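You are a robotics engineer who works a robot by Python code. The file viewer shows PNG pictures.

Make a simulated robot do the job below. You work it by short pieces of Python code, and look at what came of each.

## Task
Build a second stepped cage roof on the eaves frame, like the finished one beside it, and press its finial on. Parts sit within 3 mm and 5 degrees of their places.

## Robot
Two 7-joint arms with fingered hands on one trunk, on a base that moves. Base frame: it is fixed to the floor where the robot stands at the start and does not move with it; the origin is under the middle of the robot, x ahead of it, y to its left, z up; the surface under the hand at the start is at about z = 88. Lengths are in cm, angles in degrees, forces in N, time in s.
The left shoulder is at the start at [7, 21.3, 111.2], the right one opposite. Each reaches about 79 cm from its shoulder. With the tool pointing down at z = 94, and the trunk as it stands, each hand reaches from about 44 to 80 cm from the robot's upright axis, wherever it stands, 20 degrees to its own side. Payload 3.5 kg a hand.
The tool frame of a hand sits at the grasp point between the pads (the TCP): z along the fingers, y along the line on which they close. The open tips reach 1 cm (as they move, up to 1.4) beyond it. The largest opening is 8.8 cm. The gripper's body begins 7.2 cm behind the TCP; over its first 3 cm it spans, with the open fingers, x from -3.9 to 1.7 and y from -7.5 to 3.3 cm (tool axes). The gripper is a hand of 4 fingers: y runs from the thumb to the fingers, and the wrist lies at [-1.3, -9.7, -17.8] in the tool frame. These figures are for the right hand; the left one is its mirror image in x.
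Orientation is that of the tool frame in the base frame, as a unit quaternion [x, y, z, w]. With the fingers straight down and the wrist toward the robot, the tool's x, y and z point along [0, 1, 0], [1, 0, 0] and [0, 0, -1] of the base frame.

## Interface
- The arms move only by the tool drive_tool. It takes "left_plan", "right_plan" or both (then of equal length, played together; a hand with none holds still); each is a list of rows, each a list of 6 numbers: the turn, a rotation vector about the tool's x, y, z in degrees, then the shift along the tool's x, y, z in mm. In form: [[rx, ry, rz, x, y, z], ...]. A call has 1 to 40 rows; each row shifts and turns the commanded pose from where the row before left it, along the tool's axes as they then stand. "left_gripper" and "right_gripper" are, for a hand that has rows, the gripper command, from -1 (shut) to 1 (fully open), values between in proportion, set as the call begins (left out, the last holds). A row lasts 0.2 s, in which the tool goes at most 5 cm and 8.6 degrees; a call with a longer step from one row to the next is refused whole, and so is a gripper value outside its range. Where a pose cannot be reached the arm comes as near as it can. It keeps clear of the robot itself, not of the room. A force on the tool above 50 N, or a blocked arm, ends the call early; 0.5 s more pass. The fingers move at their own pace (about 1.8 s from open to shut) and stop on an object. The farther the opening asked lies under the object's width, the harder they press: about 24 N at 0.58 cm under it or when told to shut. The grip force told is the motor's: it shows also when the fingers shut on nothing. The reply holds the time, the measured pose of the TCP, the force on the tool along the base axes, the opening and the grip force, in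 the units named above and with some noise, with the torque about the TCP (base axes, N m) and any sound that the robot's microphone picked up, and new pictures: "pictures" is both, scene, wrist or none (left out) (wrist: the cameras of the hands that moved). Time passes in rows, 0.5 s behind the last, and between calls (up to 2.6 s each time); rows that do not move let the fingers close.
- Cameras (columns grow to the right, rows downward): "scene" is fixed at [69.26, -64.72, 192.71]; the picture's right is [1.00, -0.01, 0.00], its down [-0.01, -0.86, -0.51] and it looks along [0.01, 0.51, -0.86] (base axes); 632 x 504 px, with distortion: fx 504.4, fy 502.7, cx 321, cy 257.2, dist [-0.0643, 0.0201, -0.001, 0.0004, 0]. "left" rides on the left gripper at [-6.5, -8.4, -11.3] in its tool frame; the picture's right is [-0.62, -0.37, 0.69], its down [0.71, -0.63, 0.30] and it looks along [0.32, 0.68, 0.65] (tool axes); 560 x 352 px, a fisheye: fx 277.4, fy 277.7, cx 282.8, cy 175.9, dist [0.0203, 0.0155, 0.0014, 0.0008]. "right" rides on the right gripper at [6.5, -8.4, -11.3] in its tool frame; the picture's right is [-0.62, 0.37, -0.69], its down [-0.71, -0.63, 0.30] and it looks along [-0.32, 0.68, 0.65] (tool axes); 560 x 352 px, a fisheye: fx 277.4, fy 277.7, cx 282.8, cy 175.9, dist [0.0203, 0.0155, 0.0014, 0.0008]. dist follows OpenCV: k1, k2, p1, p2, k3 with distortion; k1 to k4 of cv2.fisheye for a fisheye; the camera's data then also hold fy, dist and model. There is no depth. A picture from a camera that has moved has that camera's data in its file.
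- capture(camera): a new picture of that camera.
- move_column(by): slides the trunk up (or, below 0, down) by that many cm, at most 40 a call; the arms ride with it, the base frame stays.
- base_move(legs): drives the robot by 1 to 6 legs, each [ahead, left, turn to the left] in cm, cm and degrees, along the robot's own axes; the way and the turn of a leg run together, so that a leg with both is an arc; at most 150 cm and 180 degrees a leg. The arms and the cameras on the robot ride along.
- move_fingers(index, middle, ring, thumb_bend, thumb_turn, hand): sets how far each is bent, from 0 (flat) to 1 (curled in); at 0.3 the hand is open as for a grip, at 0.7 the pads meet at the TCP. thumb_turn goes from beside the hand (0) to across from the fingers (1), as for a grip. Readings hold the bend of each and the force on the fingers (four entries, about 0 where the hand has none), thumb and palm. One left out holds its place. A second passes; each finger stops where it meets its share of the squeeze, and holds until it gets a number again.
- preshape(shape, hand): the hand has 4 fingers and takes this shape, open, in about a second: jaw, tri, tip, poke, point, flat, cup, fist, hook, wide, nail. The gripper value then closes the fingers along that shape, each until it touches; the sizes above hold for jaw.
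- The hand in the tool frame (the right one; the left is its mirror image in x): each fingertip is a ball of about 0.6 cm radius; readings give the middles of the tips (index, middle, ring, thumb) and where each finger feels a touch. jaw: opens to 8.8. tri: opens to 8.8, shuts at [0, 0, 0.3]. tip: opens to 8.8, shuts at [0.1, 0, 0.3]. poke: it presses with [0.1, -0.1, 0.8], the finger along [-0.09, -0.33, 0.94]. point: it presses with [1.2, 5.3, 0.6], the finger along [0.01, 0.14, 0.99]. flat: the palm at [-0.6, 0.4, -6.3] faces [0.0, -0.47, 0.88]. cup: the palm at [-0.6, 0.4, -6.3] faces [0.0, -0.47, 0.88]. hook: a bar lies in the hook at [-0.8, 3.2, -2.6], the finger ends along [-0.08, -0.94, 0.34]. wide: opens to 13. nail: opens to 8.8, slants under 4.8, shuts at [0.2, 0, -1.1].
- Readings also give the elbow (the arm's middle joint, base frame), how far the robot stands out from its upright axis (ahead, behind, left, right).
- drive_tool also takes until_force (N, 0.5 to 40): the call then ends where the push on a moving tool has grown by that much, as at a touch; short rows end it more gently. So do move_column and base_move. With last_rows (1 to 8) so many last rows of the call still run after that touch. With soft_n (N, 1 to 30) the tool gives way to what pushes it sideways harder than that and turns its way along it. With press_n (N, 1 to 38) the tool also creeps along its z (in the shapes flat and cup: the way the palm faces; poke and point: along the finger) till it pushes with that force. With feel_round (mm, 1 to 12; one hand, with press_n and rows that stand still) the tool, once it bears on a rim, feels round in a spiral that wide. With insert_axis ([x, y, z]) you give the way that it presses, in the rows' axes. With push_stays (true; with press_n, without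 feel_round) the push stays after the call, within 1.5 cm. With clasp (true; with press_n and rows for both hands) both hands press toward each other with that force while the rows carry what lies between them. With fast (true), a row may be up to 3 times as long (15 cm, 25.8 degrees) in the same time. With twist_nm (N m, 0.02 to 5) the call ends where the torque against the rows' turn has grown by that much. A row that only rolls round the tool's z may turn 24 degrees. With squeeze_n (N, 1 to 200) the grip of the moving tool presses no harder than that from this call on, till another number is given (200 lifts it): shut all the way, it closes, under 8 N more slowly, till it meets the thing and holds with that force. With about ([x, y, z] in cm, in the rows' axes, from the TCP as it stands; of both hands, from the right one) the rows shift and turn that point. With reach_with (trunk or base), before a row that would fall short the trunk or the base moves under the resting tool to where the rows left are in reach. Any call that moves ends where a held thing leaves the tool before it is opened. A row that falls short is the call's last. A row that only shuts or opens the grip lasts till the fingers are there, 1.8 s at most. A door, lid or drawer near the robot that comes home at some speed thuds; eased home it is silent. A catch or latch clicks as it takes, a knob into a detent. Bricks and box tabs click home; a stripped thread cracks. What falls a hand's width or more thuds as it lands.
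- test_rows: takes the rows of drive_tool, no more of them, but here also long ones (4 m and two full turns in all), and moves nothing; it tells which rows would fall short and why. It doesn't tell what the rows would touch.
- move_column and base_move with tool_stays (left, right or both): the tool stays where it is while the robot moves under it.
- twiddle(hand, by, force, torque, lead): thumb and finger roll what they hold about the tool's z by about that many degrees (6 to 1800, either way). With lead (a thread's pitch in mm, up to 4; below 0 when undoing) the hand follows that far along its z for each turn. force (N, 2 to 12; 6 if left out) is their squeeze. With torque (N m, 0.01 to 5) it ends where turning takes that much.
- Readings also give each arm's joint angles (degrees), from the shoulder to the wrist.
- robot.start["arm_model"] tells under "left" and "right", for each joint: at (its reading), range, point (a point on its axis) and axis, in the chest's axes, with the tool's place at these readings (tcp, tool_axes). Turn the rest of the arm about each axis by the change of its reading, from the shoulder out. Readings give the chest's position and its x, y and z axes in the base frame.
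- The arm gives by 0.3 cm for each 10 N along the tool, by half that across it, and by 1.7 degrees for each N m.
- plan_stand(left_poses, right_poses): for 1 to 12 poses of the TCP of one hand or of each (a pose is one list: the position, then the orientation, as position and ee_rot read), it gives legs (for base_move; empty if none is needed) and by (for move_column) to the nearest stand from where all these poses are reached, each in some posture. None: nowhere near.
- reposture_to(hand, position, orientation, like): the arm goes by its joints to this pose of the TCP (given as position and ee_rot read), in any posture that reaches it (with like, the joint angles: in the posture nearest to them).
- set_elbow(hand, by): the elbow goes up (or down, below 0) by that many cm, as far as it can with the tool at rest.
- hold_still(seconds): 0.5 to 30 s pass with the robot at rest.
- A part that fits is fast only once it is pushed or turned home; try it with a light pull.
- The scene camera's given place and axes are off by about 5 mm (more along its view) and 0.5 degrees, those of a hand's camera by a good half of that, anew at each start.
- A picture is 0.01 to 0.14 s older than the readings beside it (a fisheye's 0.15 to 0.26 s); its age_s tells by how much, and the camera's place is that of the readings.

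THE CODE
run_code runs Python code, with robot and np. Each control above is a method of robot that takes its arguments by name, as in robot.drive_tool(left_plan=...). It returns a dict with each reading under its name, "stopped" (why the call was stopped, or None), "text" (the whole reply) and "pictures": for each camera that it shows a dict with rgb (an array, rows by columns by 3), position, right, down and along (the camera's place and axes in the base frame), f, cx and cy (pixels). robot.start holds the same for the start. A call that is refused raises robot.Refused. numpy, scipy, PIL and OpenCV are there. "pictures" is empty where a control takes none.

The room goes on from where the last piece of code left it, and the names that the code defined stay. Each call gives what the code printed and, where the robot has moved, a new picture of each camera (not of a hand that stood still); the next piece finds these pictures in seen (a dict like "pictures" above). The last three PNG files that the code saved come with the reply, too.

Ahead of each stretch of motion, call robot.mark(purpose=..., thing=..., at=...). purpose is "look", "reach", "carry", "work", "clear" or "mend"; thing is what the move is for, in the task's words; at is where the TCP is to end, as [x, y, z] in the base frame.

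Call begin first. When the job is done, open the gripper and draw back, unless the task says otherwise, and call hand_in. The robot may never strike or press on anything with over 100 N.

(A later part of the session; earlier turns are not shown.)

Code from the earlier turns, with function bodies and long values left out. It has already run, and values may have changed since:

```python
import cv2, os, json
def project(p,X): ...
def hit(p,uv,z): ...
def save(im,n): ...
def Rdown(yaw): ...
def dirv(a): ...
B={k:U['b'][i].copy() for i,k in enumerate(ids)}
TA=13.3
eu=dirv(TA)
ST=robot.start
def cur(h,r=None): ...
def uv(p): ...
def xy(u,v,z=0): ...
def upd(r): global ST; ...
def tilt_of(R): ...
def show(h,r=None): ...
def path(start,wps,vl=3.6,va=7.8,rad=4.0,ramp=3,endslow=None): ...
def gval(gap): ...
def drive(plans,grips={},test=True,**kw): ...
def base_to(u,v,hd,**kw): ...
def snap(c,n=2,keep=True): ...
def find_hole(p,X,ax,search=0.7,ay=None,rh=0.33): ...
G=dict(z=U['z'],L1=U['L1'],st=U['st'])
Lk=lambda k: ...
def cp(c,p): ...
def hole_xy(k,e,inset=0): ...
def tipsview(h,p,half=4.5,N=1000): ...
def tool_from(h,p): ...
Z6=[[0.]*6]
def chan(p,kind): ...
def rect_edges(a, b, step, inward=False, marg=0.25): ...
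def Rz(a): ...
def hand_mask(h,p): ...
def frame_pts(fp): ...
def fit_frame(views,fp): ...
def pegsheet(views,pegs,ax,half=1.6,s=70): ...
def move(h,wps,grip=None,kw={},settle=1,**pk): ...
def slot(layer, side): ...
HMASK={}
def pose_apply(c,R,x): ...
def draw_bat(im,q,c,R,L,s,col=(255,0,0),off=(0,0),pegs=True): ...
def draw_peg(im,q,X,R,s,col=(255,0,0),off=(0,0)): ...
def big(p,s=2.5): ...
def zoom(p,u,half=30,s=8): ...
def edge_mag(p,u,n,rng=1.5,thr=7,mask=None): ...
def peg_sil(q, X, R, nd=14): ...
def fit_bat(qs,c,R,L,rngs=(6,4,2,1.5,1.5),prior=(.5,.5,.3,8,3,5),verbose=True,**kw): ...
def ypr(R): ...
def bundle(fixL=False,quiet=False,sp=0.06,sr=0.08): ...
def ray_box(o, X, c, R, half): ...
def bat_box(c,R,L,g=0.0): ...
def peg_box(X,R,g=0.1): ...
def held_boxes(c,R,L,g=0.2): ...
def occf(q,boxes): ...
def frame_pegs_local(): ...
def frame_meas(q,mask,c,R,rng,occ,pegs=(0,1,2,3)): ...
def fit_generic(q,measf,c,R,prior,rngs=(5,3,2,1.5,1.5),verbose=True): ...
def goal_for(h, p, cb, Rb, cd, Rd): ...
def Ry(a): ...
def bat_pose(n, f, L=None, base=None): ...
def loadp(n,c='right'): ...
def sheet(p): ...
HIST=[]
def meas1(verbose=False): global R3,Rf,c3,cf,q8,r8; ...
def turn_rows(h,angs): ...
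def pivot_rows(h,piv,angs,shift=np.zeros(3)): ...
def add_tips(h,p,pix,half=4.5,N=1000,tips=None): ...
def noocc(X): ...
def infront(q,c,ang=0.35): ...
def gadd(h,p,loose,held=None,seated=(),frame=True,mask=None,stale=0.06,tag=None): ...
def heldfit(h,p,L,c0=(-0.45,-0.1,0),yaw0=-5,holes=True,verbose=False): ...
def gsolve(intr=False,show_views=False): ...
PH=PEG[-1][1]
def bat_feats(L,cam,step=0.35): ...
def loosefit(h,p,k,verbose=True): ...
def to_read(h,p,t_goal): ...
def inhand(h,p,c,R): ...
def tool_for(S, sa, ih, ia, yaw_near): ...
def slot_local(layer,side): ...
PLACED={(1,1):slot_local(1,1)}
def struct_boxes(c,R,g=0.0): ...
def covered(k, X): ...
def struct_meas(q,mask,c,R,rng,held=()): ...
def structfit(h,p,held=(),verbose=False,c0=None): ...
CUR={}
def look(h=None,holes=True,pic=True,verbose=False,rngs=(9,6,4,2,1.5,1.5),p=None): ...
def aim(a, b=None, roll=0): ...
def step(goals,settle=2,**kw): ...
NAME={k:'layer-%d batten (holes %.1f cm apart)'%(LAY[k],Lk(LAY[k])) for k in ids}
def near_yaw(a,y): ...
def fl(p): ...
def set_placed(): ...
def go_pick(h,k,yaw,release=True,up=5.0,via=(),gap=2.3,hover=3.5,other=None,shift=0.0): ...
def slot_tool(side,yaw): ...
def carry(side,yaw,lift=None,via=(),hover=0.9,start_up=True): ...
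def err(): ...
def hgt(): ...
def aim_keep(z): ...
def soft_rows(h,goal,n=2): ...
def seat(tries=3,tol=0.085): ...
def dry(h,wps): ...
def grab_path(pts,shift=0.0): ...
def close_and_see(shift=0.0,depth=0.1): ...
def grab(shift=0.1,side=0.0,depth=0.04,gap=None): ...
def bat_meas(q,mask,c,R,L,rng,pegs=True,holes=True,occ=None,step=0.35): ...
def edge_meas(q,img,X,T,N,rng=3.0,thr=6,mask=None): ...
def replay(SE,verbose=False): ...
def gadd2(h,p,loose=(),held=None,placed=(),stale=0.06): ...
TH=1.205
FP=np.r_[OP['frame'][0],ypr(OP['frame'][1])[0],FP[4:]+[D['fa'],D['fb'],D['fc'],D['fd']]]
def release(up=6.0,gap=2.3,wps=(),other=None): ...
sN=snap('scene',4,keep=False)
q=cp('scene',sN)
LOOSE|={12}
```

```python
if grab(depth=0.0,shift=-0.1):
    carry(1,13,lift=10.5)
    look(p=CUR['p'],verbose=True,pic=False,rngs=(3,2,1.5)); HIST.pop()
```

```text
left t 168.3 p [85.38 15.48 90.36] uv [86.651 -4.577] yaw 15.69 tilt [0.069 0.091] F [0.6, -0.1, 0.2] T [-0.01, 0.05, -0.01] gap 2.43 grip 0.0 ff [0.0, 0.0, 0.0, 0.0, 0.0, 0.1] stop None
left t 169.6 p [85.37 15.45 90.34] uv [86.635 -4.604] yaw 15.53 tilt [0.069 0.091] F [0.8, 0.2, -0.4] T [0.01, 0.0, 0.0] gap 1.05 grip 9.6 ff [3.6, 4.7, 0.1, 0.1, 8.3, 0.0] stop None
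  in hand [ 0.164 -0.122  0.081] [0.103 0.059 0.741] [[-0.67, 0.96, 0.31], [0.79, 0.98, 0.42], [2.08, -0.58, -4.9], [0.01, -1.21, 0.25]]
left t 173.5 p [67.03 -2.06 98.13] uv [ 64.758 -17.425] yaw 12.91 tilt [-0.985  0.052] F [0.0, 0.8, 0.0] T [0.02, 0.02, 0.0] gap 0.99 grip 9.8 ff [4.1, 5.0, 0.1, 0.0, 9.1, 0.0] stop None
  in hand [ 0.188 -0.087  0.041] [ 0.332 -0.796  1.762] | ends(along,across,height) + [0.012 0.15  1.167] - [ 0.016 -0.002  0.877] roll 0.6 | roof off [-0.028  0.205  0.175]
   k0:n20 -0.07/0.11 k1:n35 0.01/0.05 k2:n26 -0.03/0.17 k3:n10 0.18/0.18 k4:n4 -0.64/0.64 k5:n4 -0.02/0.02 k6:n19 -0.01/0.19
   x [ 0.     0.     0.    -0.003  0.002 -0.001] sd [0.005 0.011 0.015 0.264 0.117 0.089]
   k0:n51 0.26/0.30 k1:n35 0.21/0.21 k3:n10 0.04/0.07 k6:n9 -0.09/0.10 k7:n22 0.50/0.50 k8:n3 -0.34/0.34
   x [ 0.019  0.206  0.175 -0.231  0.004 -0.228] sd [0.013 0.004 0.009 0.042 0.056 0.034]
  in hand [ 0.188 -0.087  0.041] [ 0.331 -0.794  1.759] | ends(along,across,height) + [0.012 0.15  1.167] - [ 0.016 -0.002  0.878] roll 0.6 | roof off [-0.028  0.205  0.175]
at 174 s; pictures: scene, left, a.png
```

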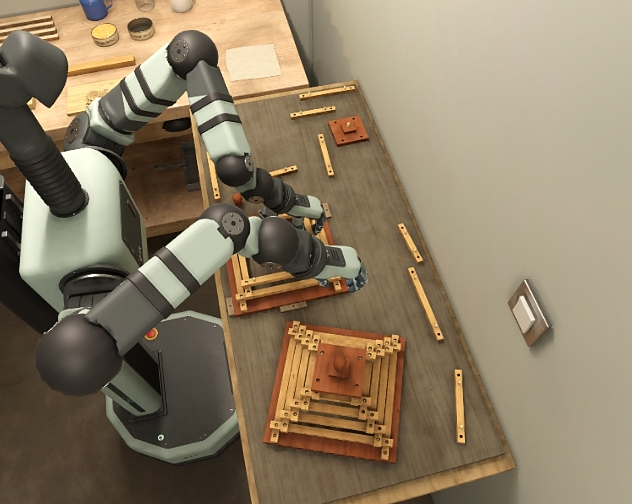

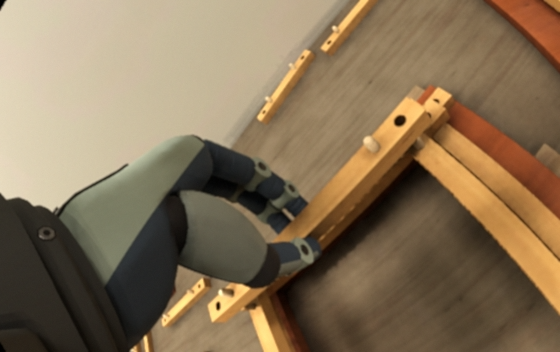

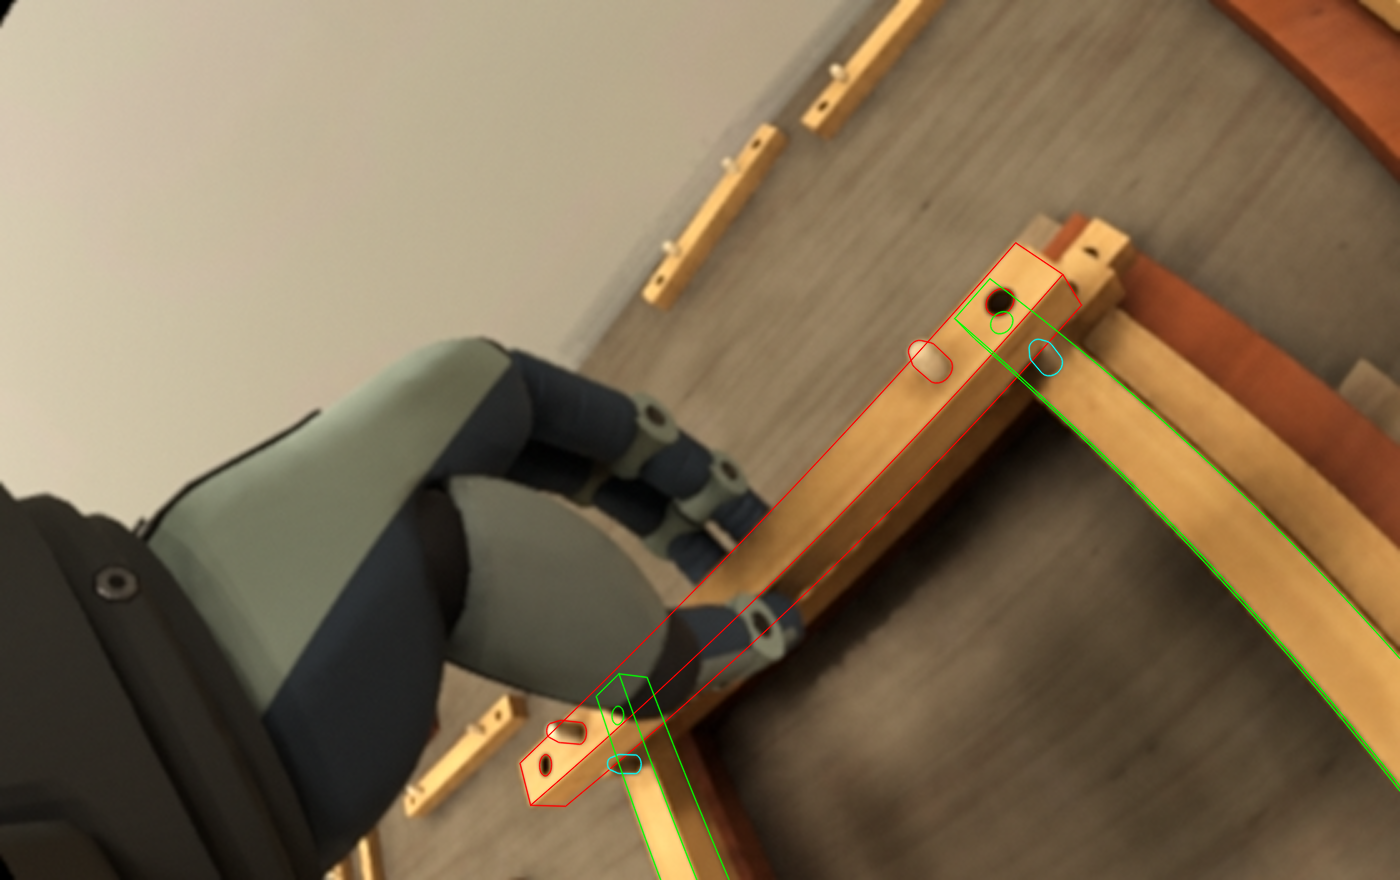

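```python
def per_batten(h,p,cf,Rf,hb=(),prior=(.15,.15,.15,.3,.4,.4),layers=None):
    q=cp(h,p); sb=struct_boxes(cf,Rf); res={}
    for i,((k,s),(cl,Rl)) in enumerate(PLACED.items()):
        if layers and k not in layers: continue
        oc=occf(q,list(hb)+[(a,b,hh+0.08) for j,(a,b,hh) in enumerate(sb) if j//3!=i])
        def mf(c,R,g):
            m=bat_meas(q,HMASK.get(h),c,R,Lk(k),g,holes=False,occ=oc,step=0.4); kp=~np.isin(m[4],(2,4))
            for e in (-1,1):
                if covered(k,cl+Rl@[e*(Lk(k)/2-G['st']),0,0]): kp&=~((m[4]==6)&(m[0][:,0]*e>0))
            return [a[kp] for a in m]
        m=mf(cf+Rf@cl,Rf@Rl,2)
        if len(m[0])<8: continue
        r=((project(q,m[0]@(Rf@Rl).T+cf+Rf@cl)-m[1])*m[2]).sum(1)
        print((k,s),' '.join('k%d:n%d %.2f'%(kk,(m[4]==kk).sum(),-np.median(r[m[4]==kk])) for kk in np.unique(m[4])))
hb=held_boxes(CUR['c'],CUR['R'],Lk(5))
per_batten('left',CUR['p'],CUR['cf'],CUR['Rf'],hb)
q=cp('left',CUR['p']); out=[]
for u in ((425,135),(255,305)):
    im,off=zoom(CUR['p'],u,42,9)
    for (kk,ss),(a,b) in PLACED.items():
        if kk>=4: draw_bat(im,q,CUR['cf']+CUR['Rf']@a,CUR['Rf']@b,Lk(kk),9,(0,255,0),off=off)
    out.append(im)
save(np.hstack(out),'a.png')
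pr_=snap('right',keep=False); c_,R_=structfit('right',pr_,hb,True); per_batten('right',pr_,c_,R_,hb)
im=big(pr_)
for (kk,ss),(a,b) in PLACED.items(): draw_bat(im,cp('right',pr_),c_+R_@a,R_@b,Lk(kk),2.5,(0,255,0),pegs=False)
save(im,'b.png')
```

```text
(1, 1) k0:n2 -0.05 k1:n2 -0.04 k3:n5 0.07 k8:n3 -0.34
(2, -1) k0:n22 0.80
(3, 1) k0:n1 1.08 k1:n2 0.29 k3:n5 0.02
(4, -1) k0:n23 -0.10 k1:n26 0.35 k6:n4 0.00
(4, 1) k0:n7 -0.05 k1:n9 0.05 k6:n5 -0.13
   k0:n99 -0.03/0.10 k1:n39 -0.09/0.49 k3:n20 0.05/0.29 k7:n52 0.18/0.27
   x [-0.079  0.027  0.22  -0.032 -0.016 -0.028] sd [0.022 0.017 0.064 0.055 0.057 0.044]
(1, 1) k0:n41 -0.00 k1:n5 -0.21 k3:n5 -0.08
(2, -1) k0:n29 -0.07 k1:n32 1.46 k3:n5 -0.21
(3, 1) k0:n22 -0.23 k1:n5 -0.19 k3:n5 0.73
(4, -1) k0:n18 0.10 k1:n11 -0.43 k3:n5 0.48
at 174 s; pictures: a.png, b.png
```

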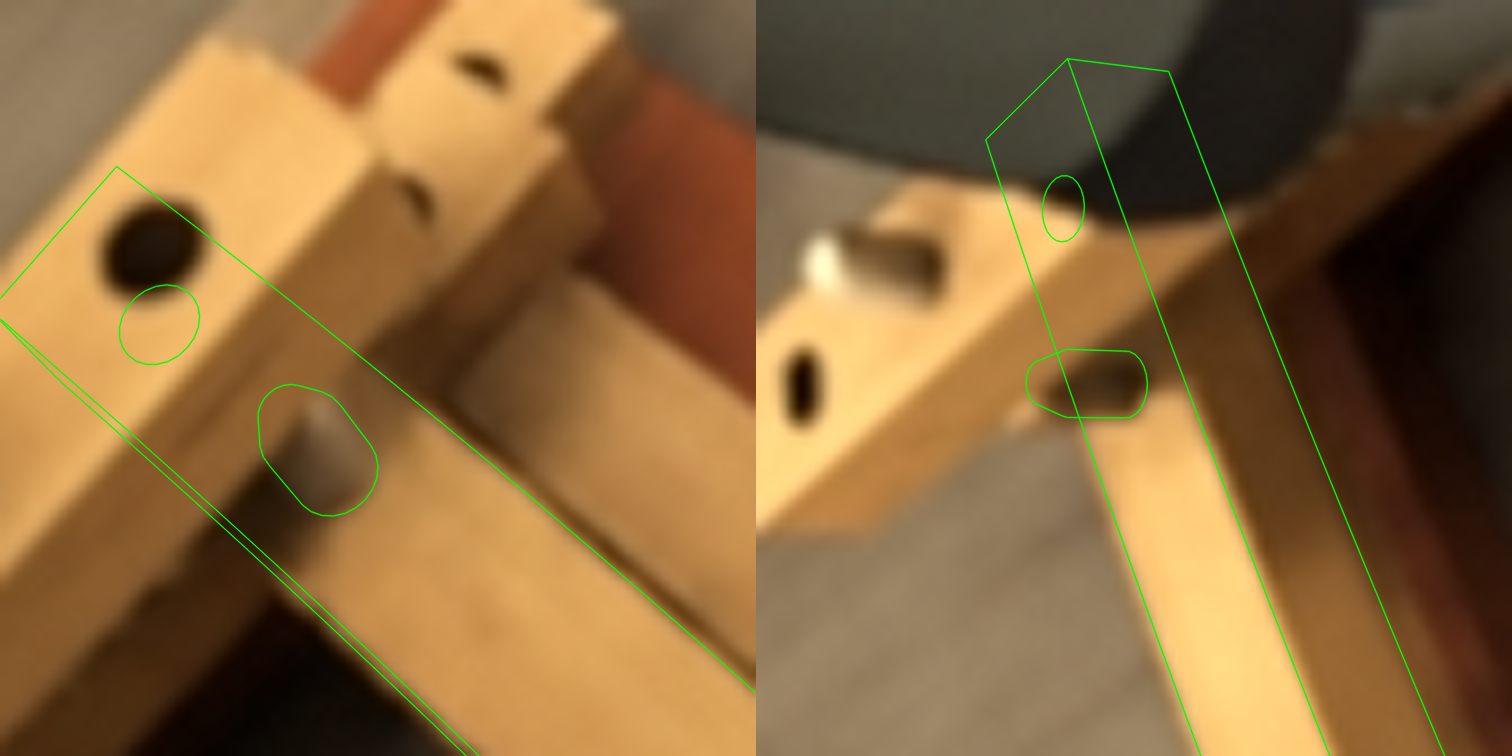

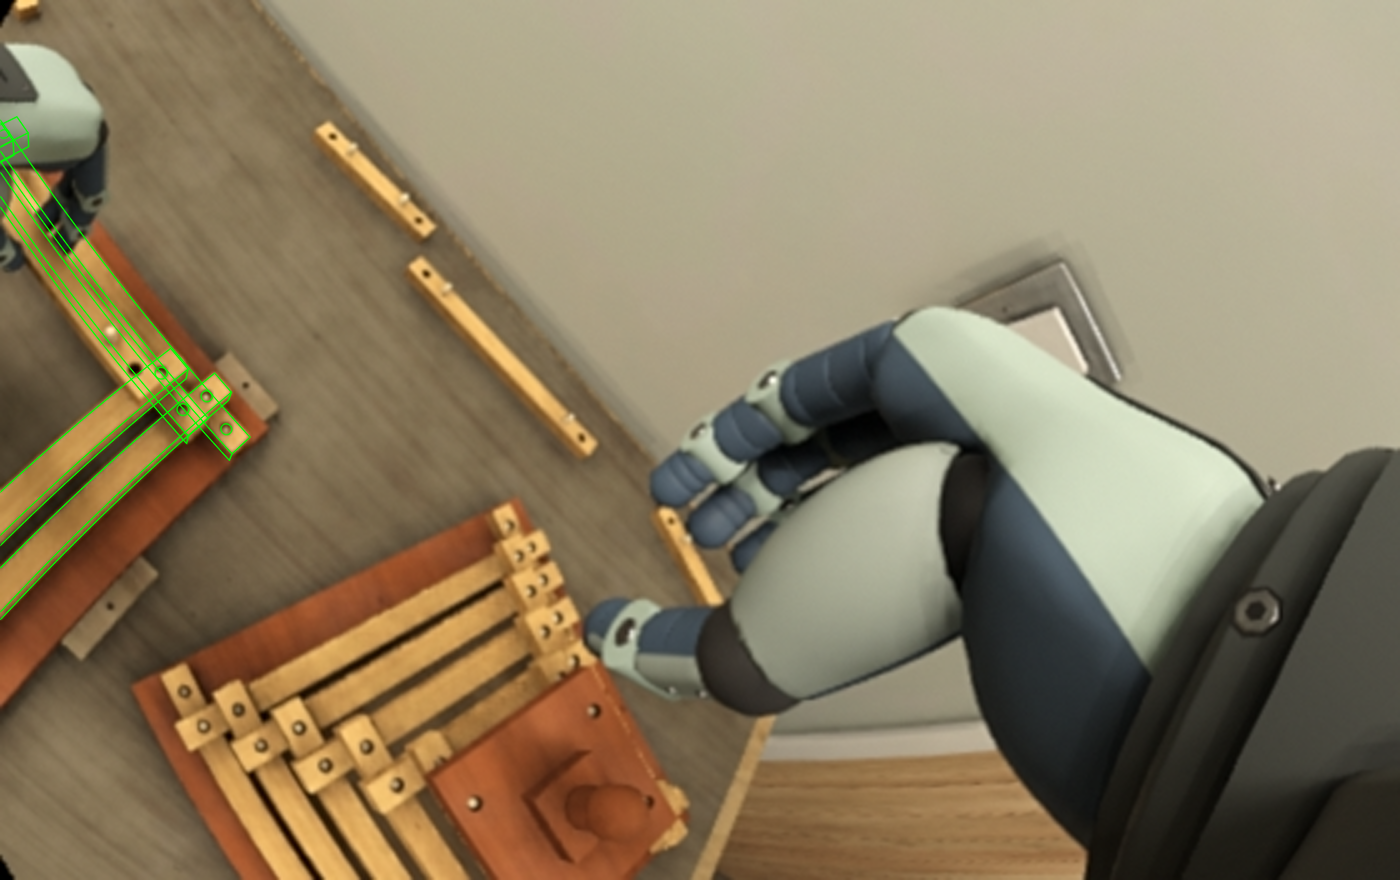

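```python
def struct_meas(q,mask,c,R,rng,held=()):
    top=max([k for k,s in PLACED]+[0]); hb=list(held); sb=struct_boxes(c,R); out=[]
    base=CUR['slot'][0]-1 if 'slot' in CUR else top
    oc=occf(q,hb+struct_boxes(c,R,0.08))
    m=frame_meas(q,mask,c,R,rng,oc,[i for i,X in enumerate(frame_pegs_local()) if not covered(0,X)])
    m[3]=m[3]*(1 if top<3 else 0.35); out.append(m)
    for i,((k,s),(cl,Rl)) in enumerate(PLACED.items()):
        oc=occf(q,hb+[(a,b,h+0.08) for j,(a,b,h) in enumerate(sb) if j//3!=i]); cw,Rw=c+R@cl,R@Rl
        X,u,n,w,K=bat_meas(q,mask,cw,Rw,Lk(k),rng,holes=False,occ=oc,step=0.45)
        Xl=X@Rl.T+cl; W=Xl@R.T+c; d=W-q['position']; D=np.linalg.norm(d,axis=1)
        kp=~np.isin(K,(2,4))&(d@q['along']>0.35*D)&(-d[:,2]/D>0.33)
        if len(W):
            sw=((project(q,W-[0,0,TH])-project(q,W))*n).sum(1); kp&=~(np.isin(K,(0,1,3))&(sw>0.3)&(sw<3))
        for e in (-1,1):
            if covered(k,cl+Rl@[e*(Lk(k)/2-G['st']),0,0]): kp&=~((K==6)&(X[:,0]*e>0))
        w=w*(1 if k==base else 0.7 if k>=base-1 else 0.35)*np.where(np.isin(K,(3,6,8)),1.3,1)
        out.append([Xl[kp],u[kp],n[kp],w[kp],K[kp]])
    return [np.concatenate(a) for a in zip(*out)]
look(p=CUR['p'],verbose=True,pic=False,rngs=(3,2,1.5)); HIST.pop()
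seat()
```

```text
k0:n20 -0.07/0.11 k1:n35 0.01/0.05 k2:n26 -0.03/0.17 k3:n10 0.18/0.18 k4:n4 -0.64/0.64 k5:n4 -0.02/0.02 k6:n19 -0.01/0.19
   x [-0.  0.  0.  0.  0. -0.] sd [0.005 0.011 0.015 0.264 0.117 0.089]
   k0:n51 0.01/0.34 k1:n12 0.01/0.05 k3:n10 0.18/0.24 k6:n9 -0.06/0.12 k7:n22 0.67/0.67 k8:n3 -0.46/0.46
   x [ 0.028  0.2    0.165 -0.132 -0.008 -0.166] sd [0.012 0.004 0.009 0.046 0.057 0.037]
  in hand [ 0.188 -0.087  0.041] [ 0.33  -0.794  1.759] | ends(along,across,height) + [0.022 0.149 1.161] - [0.025 0.015 0.9  ] roll 0.7 | roof off [-0.018  0.201  0.165]
left t 174.2 p [67.13 -2.14 97.5 ] uv [ 64.837 -17.526] yaw 12.34 tilt [-0.771 -0.409] F [-0.4, 0.3, 0.6] T [-0.02, 0.01, -0.03] gap 0.99 grip 9.8 ff [4.2, 5.0, 0.1, 0.0, 9.1, 0.0] stop None
  in hand [ 0.185 -0.072  0.062] [ 0.426 -0.953  1.524] | ends(along,across,height) + [0.061 0.025 0.606] - [ 0.063 -0.104  0.414] roll 0.6 | roof off [ 0.042  0.165 -0.238]
left t 175.9 p [67.06 -2.18 96.28] uv [ 64.76  -17.549] yaw 11.93 tilt [-0.632 -0.962] F [1.8, -0.1, 0.8] T [0.0, -0.02, 0.01] gap 0.88 grip 10.5 ff [4.1, 5.2, 0.0, 0.0, 9.3, 0.0] stop stopped in row 6 (left hand): the force on the tool changed by as much as was asked; the commanded pose now lies on the row's line, as far along as the tool got
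  in hand [ 0.184 -0.13   0.019] [ 0.765 -0.725  1.954] | ends(along,across,height) + [ 0.023 -0.033 -0.916] - [ 0.023  0.035 -0.925] roll 1.1 | roof off [-0.019  0.041  0.094]
SEATED
at 176 s; pictures: scene, left, a.png
```

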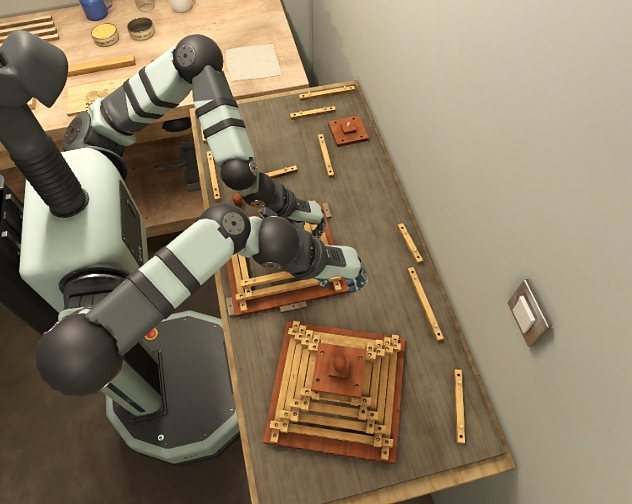

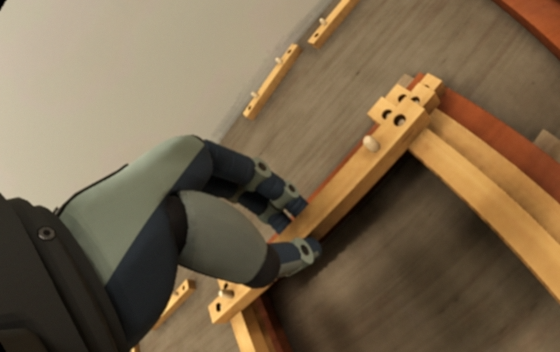

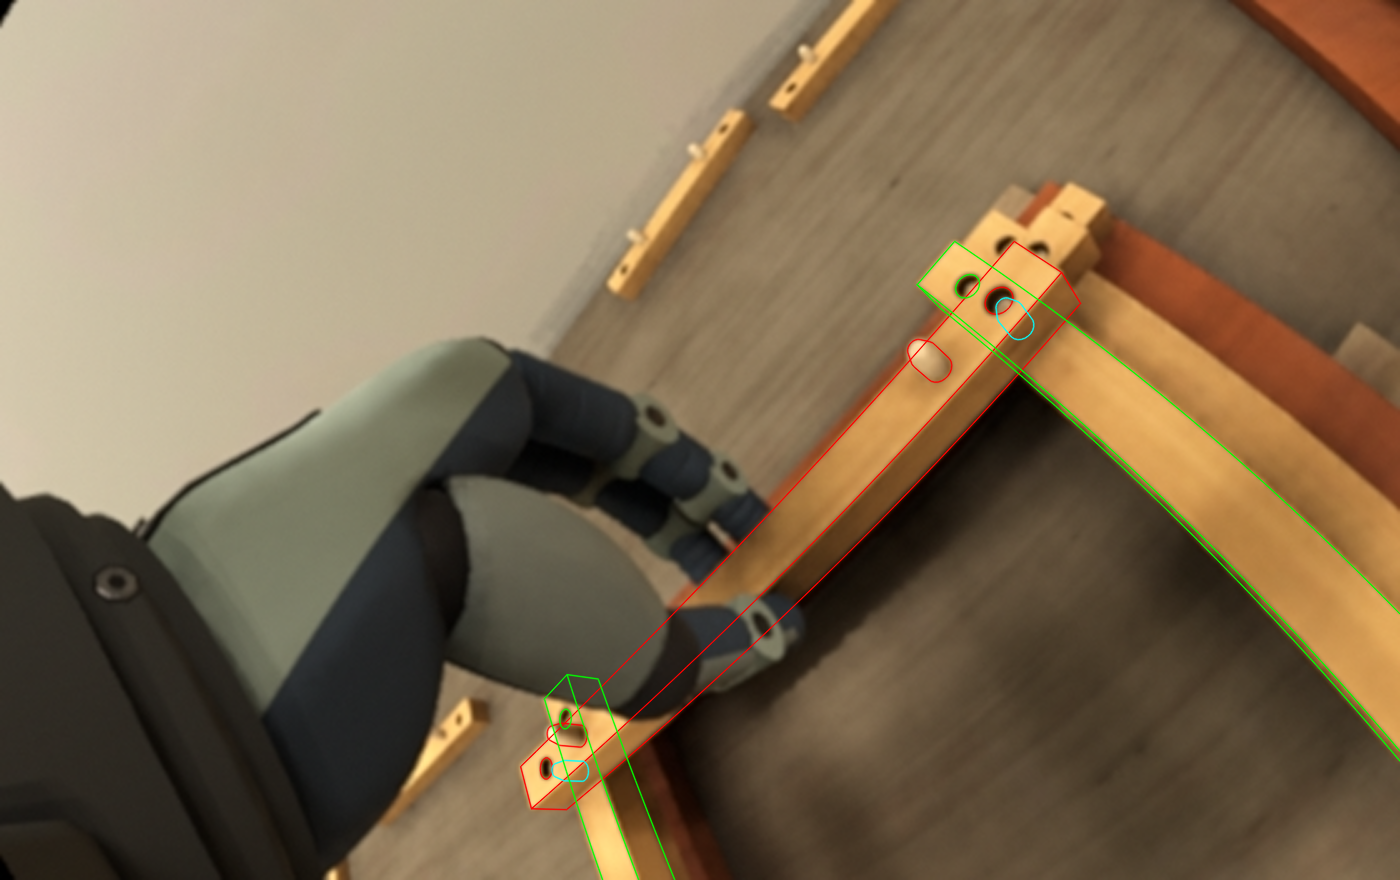

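```python
set_placed(); p0,R0=cur('left')
robot.mark(purpose='clear',thing=CUR['name'],at=fl(xy(60,12,106)))
drive({'left':Z6},{'left':gval(2.3)},test=False)
r=upd(robot.preshape(shape='tri',hand='right')); print(ST['right_fingertips'])
pl=path(cur('left'),[(p0+[0,0,7],R0),(xy(60,12,106),Rdown(13.5))],rad=4)
go_pick('right',17,15,release=False,via=[(xy(82,-38,112),Rdown(15))],other={'left':pl})
m=HMASK['right'].copy(); im=CUR['lp']['rgb'].copy(); im[m]//=2; save(cv2.resize(im,None,fx=2,fy=2),'b.png')
```

```text
left t 177.3 p [67.22 -2.27 96.16] uv [ 64.895 -17.673] yaw 11.93 tilt [-0.632 -0.962] F [0.2, -0.2, -0.4] T [0.02, -0.04, -0.02] gap 2.26 grip 0.0 ff [0.0, 0.0, 0.1, 0.0, 0.1, 0.0] stop None
[[0.65, 4.96, 0.2], [-0.69, 4.96, 0.26], [-2.16, -0.6, -4.43], [0.02, -4.8, 0.23]]
right t 183.0 p [ 93.15 -16.61  93.97] uv [ 86.83  -37.594] yaw 15.11 tilt [-0.07  -0.091] F [0.6, 0.0, 0.1] T [0.02, 0.03, -0.02] gap 2.34 grip 0.0 ff [0.0, 0.0, 0.0, 0.1, 0.0, 0.0] stop None
left t 183.0 p [ 55.41  25.36 106.21] uv [59.758 11.933] yaw 13.65 tilt [-0.431  0.193] F [0.0, 0.9, -0.2] T [0.01, 0.05, 0.02] gap 2.28 grip 0.0 ff [0.0, 0.0, 0.0, 0.0, 0.1, 0.1] stop None
loose 17 [ 93.086 -16.903  90.37 ] [-75.301  -0.156  -0.008] was [ 93.035 -16.775 -75.227]
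at 183 s; pictures: scene, right, left, a.png, b.png
```

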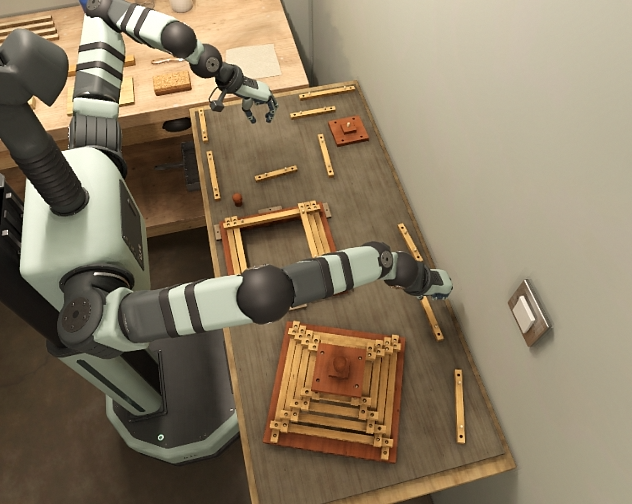

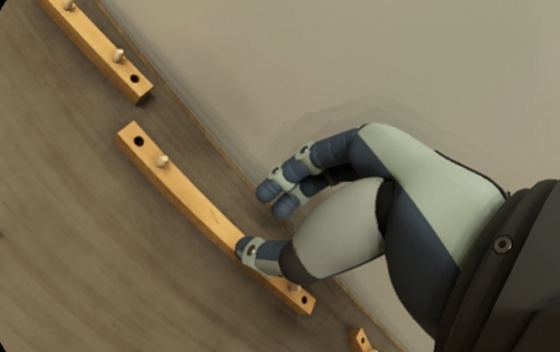

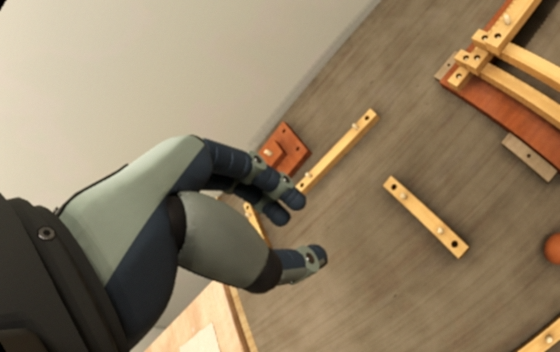

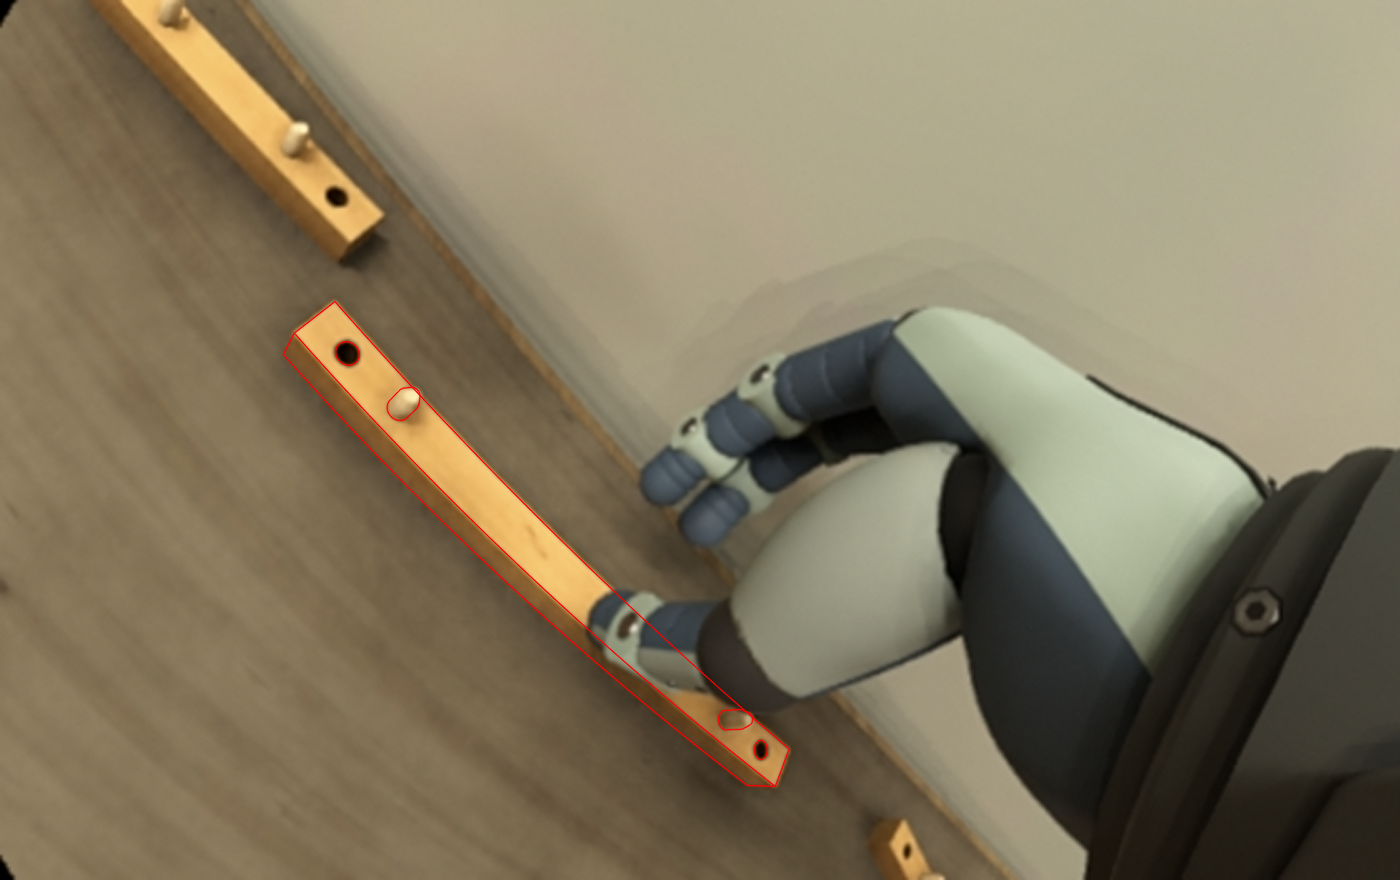

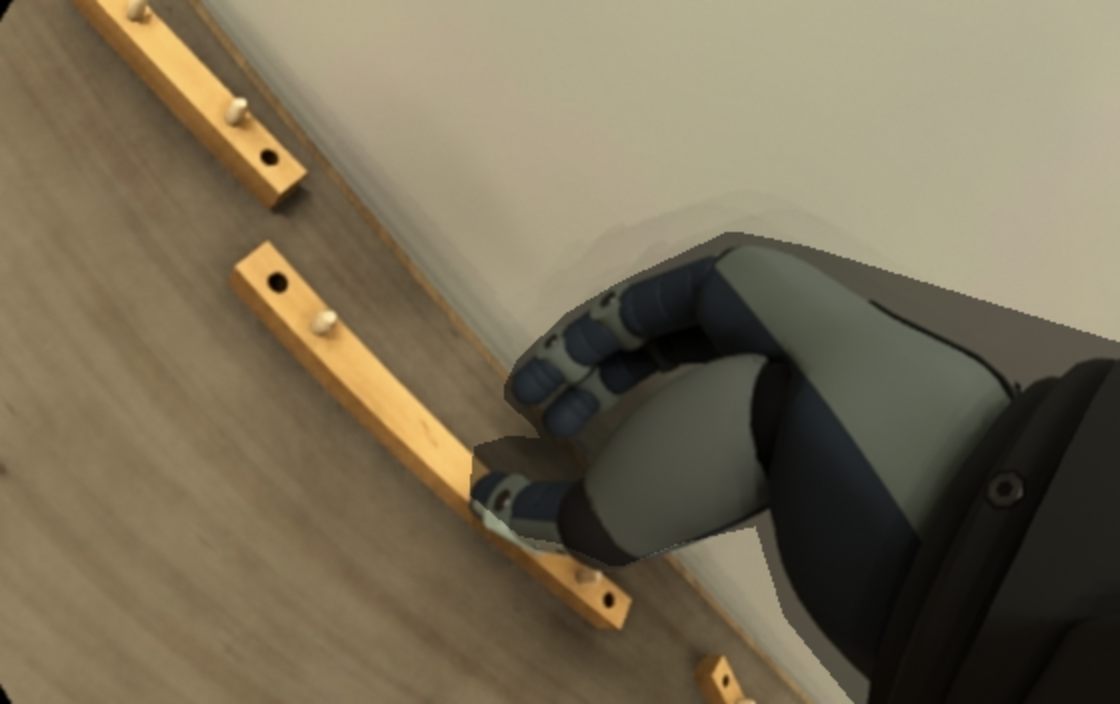

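```python
if grab(depth=0.0,shift=0.1):
    h='right'; CUR['slot']=(5,-1); tp,tR=slot_tool(-1,13); p0,R0=cur(h); back=uv(ST['robot x, y, heading'])[0]-4.6
    robot.mark(purpose='carry',thing=CUR['name']+' onto its pegs',at=fl(tp))
    move(h,[(np.r_[p0[:2],98],R0),(xy(79,-22,102.5),tR),(np.r_[(tp+back*eu)[:2],102.5],tR)],rad=4,settle=0)
    base_to(4.6,-17.7,TA)
    move(h,[(tp+[0,0,PH+0.9],tR)],vl=1.6,endslow=0.45,settle=2); look(verbose=True)
```

```text
right t 184.9 p [ 93.1  -16.92  90.2 ] uv [ 86.711 -37.884] yaw 14.54 tilt [ 0.021 -0.161] F [-0.1, 0.7, 0.7] T [0.01, 0.0, -0.01] gap 2.34 grip 0.2 ff [0.1, 0.1, 0.0, 0.1, 0.0, 0.0] stop None
right t 186.6 p [ 93.09 -16.93  90.23] uv [ 86.698 -37.891] yaw 14.54 tilt [ 0.091 -0.07 ] F [0.2, 0.8, 0.5] T [0.0, 0.0, 0.01] gap 0.79 grip 9.6 ff [5.3, 4.1, 0.0, 0.1, 9.4, 0.1] stop None
  in hand [ 0.004 -0.037 -0.039] [-1.027 -0.182  1.047] [[0.79, 0.93, 0.41], [-0.76, 0.91, 0.37], [-2.1, -0.6, -5.13], [0.0, -1.22, 0.32]]
right t 189.9 p [ 64.68  -2.63 102.33] uv [ 62.34  -17.439] yaw 13.90 tilt [-0.966 -0.118] F [0.8, -0.5, 0.1] T [0.01, 0.02, 0.01] gap 0.93 grip 10.1 ff [4.9, 4.6, 0.0, 0.1, 9.6, 0.1] stop None
leg [-11.8   0.2   0.2] base [8.75, -16.11, 13.0] [  4.809 -17.691] None
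right t 193.4 p [53.1  -5.39 98.06] uv [ 50.436 -17.461] yaw 13.97 tilt [-0.965 -0.118] F [0.1, 0.3, 0.7] T [0.01, 0.04, 0.02] gap 0.94 grip 10.2 ff [4.6, 5.2, 0.0, 0.1, 9.7, 0.1] stop None
   k0:n20 -0.02/0.07 k1:n35 0.01/0.04 k2:n11 -0.15/0.18 k3:n10 -0.05/0.06 k4:n2 0.08/0.34 k5:n4 0.00/0.05 k6:n27 -0.02/0.20
   x [-0.043  0.007  0.002  0.349  0.19   1.597] sd [0.006 0.009 0.012 0.265 0.105 0.081]
   k0:n175 -0.01/0.24 k1:n126 -0.09/0.17 k3:n46 0.16/0.20 k6:n20 0.16/0.37 k7:n59 -0.24/0.24 k8:n55 -0.27/0.39
   x [-0.156  0.039 -0.002 -0.032 -0.187 -0.107] sd [0.005 0.003 0.005 0.038 0.029 0.021]
  in hand [-0.039 -0.045 -0.041] [ 0.573 -0.026  1.393] | ends(along,across,height) + [0.079 0.339 0.944] - [ 0.087 -0.148  0.925] roll 0.7 | roof off [-0.16   0.003 -0.002]
at 193 s; pictures: scene, right, left, a.png
```

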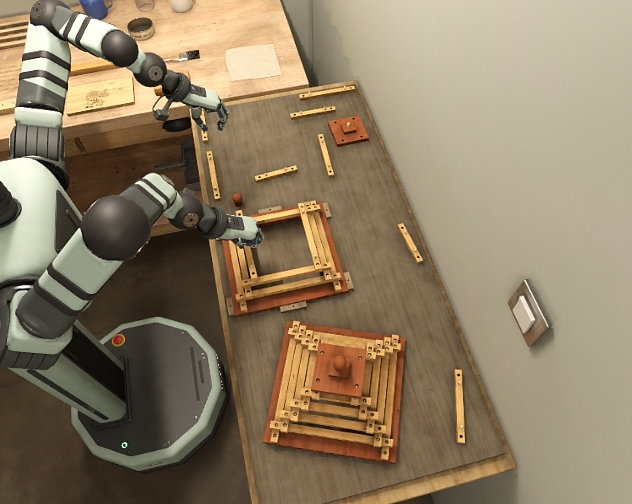

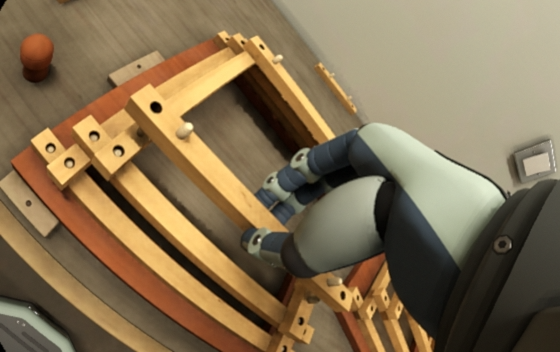

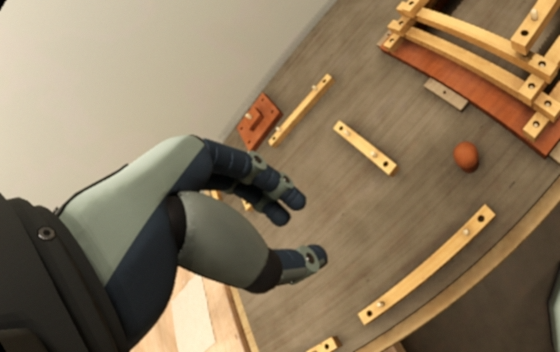

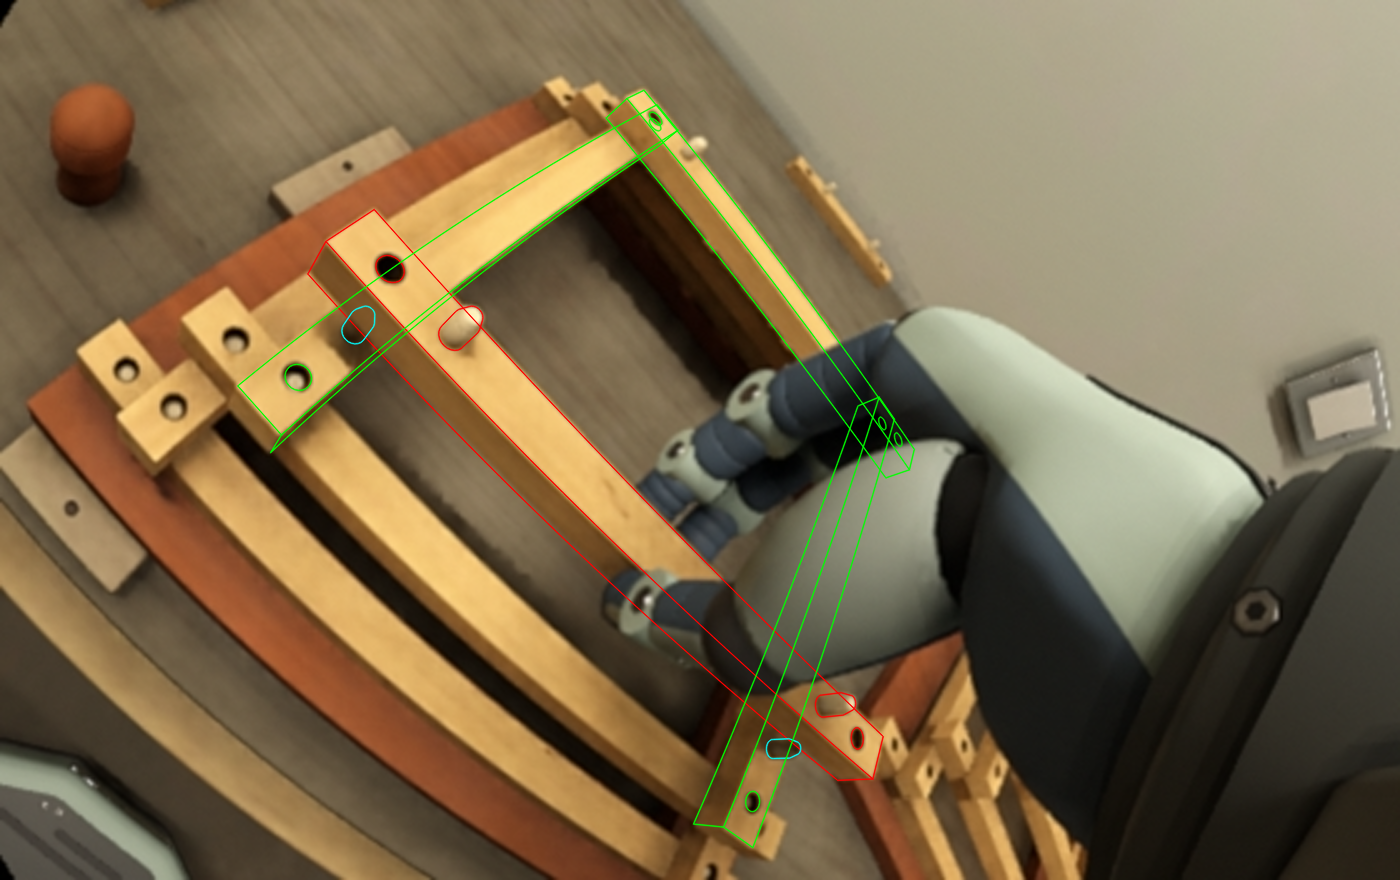

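```python
def structfit(h,p,held=(),verbose=False,c0=None):
    q=cp(h,p)
    c,R=fit_generic(q,lambda c,R,g:struct_meas(q,HMASK[h],c,R,g,held),FP[:3] if c0 is None else c0,Rz(FP[3]),(.2,.2,.15,.06,.06,.12),rngs=(4,3,2,1.5),verbose=verbose)
    zb=TH*(CUR['slot'][0]-1)
    def mf(c,R,g):
        m=struct_meas(q,HMASK[h],c,R,g,held); kp=(m[0][:,2]>zb-0.1)&((m[0][:,2]<zb+0.1)|((m[4]==6)&(m[0][:,2]<zb+1.0)))
        return [a[kp] for a in m]
    return fit_generic(q,mf,c,R,(.025,.025,.012,.03,.03,.08),rngs=(1.5,1.5),verbose=verbose)
look(p=CUR['p'],verbose=True,pic=False,rngs=(3,2,1.5)); HIST.pop()
seat()
```

```text
k0:n20 -0.02/0.07 k1:n35 0.01/0.04 k2:n11 -0.15/0.18 k3:n10 -0.05/0.06 k4:n2 0.08/0.34 k5:n4 0.00/0.05 k6:n27 -0.02/0.20
   x [-0.     0.     0.     0.003 -0.002  0.002] sd [0.006 0.009 0.012 0.265 0.105 0.082]
   k0:n175 -0.01/0.24 k1:n126 -0.09/0.17 k3:n46 0.16/0.20 k6:n20 0.17/0.37 k7:n59 -0.24/0.24 k8:n55 -0.27/0.39
   x [-0.156  0.039 -0.002 -0.032 -0.186 -0.107] sd [0.005 0.003 0.005 0.038 0.029 0.021]
   k0:n31 0.00/0.12 k1:n6 -0.19/0.19 k3:n10 0.03/0.03 k6:n9 -0.23/0.23 k8:n21 -0.15/0.20
   x [-0.037  0.001  0.012  0.009  0.     0.001] sd [0.005 0.004 0.007 0.028 0.028 0.023]
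  in hand [-0.039 -0.045 -0.041] [ 0.575 -0.029  1.396] | ends(along,across,height) + [0.079 0.302 0.932] - [ 0.087 -0.185  0.915] roll 0.7 | roof off [-0.197 -0.004  0.009]
right t 194.1 p [53.07 -5.45 97.39] uv [ 50.393 -17.513] yaw 12.34 tilt [-1.128 -0.122] F [-0.6, -0.1, -0.5] T [-0.01, 0.01, 0.06] gap 0.94 grip 10.2 ff [5.2, 4.2, 0.0, 0.0, 9.4, 0.0] stop None
  in hand [-0.043 -0.04  -0.043] [ 0.616 -0.318  1.45 ] | ends(along,across,height) + [0.05  0.165 0.614] - [ 0.052 -0.039  0.554] roll 0.4 | roof off [-0.07  -0.088 -0.262]
right t 194.8 p [53.08 -5.47 97.19] uv [ 50.398 -17.534] yaw 11.61 tilt [-1.023 -0.348] F [-0.3, 0.3, 0.2] T [0.02, 0.03, 0.0] gap 0.94 grip 10.6 ff [5.3, 4.2, 0.0, 0.0, 9.5, 0.0] stop None
  in hand [-0.056 -0.004 -0.038] [-0.14  -1.246  2.558] | ends(along,across,height) + [-0.047 -0.25   0.334] - [-0.042  0.024  0.024] roll 1.6 | roof off [-0.199  0.025 -0.138]
right t 195.5 p [53.   -5.54 97.05] uv [ 50.304 -17.584] yaw 12.51 tilt [-0.896 -0.75 ] F [0.7, -0.9, -0.8] T [-0.01, -0.01, 0.02] gap 0.94 grip 9.4 ff [5.2, 4.4, 0.0, 0.0, 9.5, 0.0] stop None
  in hand [-0.054 -0.004 -0.037] [ 0.015 -1.089  2.573] | ends(along,across,height) + [-0.005 -0.11   0.049] - [-0.002  0.085 -0.134] roll 1.8 | roof off [-0.233  0.08   0.031]
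right t 197.3 p [52.98 -5.42 96.3 ] uv [ 50.312 -17.463] yaw 13.17 tilt [-1.196 -0.954] F [-0.7, -0.2, 0.8] T [0.01, 0.02, 0.02] gap 0.94 grip 10.0 ff [5.1, 4.7, 0.1, 0.0, 9.7, 0.0] stop stopped in row 6 (right hand): the force on the tool changed by as much as was asked; the commanded pose now lies on the row's line, as far along as the tool got
  in hand [ 0.071 -0.09  -0.156] [-0.462 -1.137  2.876] | ends(along,across,height) + [ 0.136  0.13  -0.751] - [ 0.136  0.121 -0.82 ] roll 2.0 | roof off [-0.041 -0.003  0.025]
SEATED
at 197 s; pictures: scene, right, a.png
```

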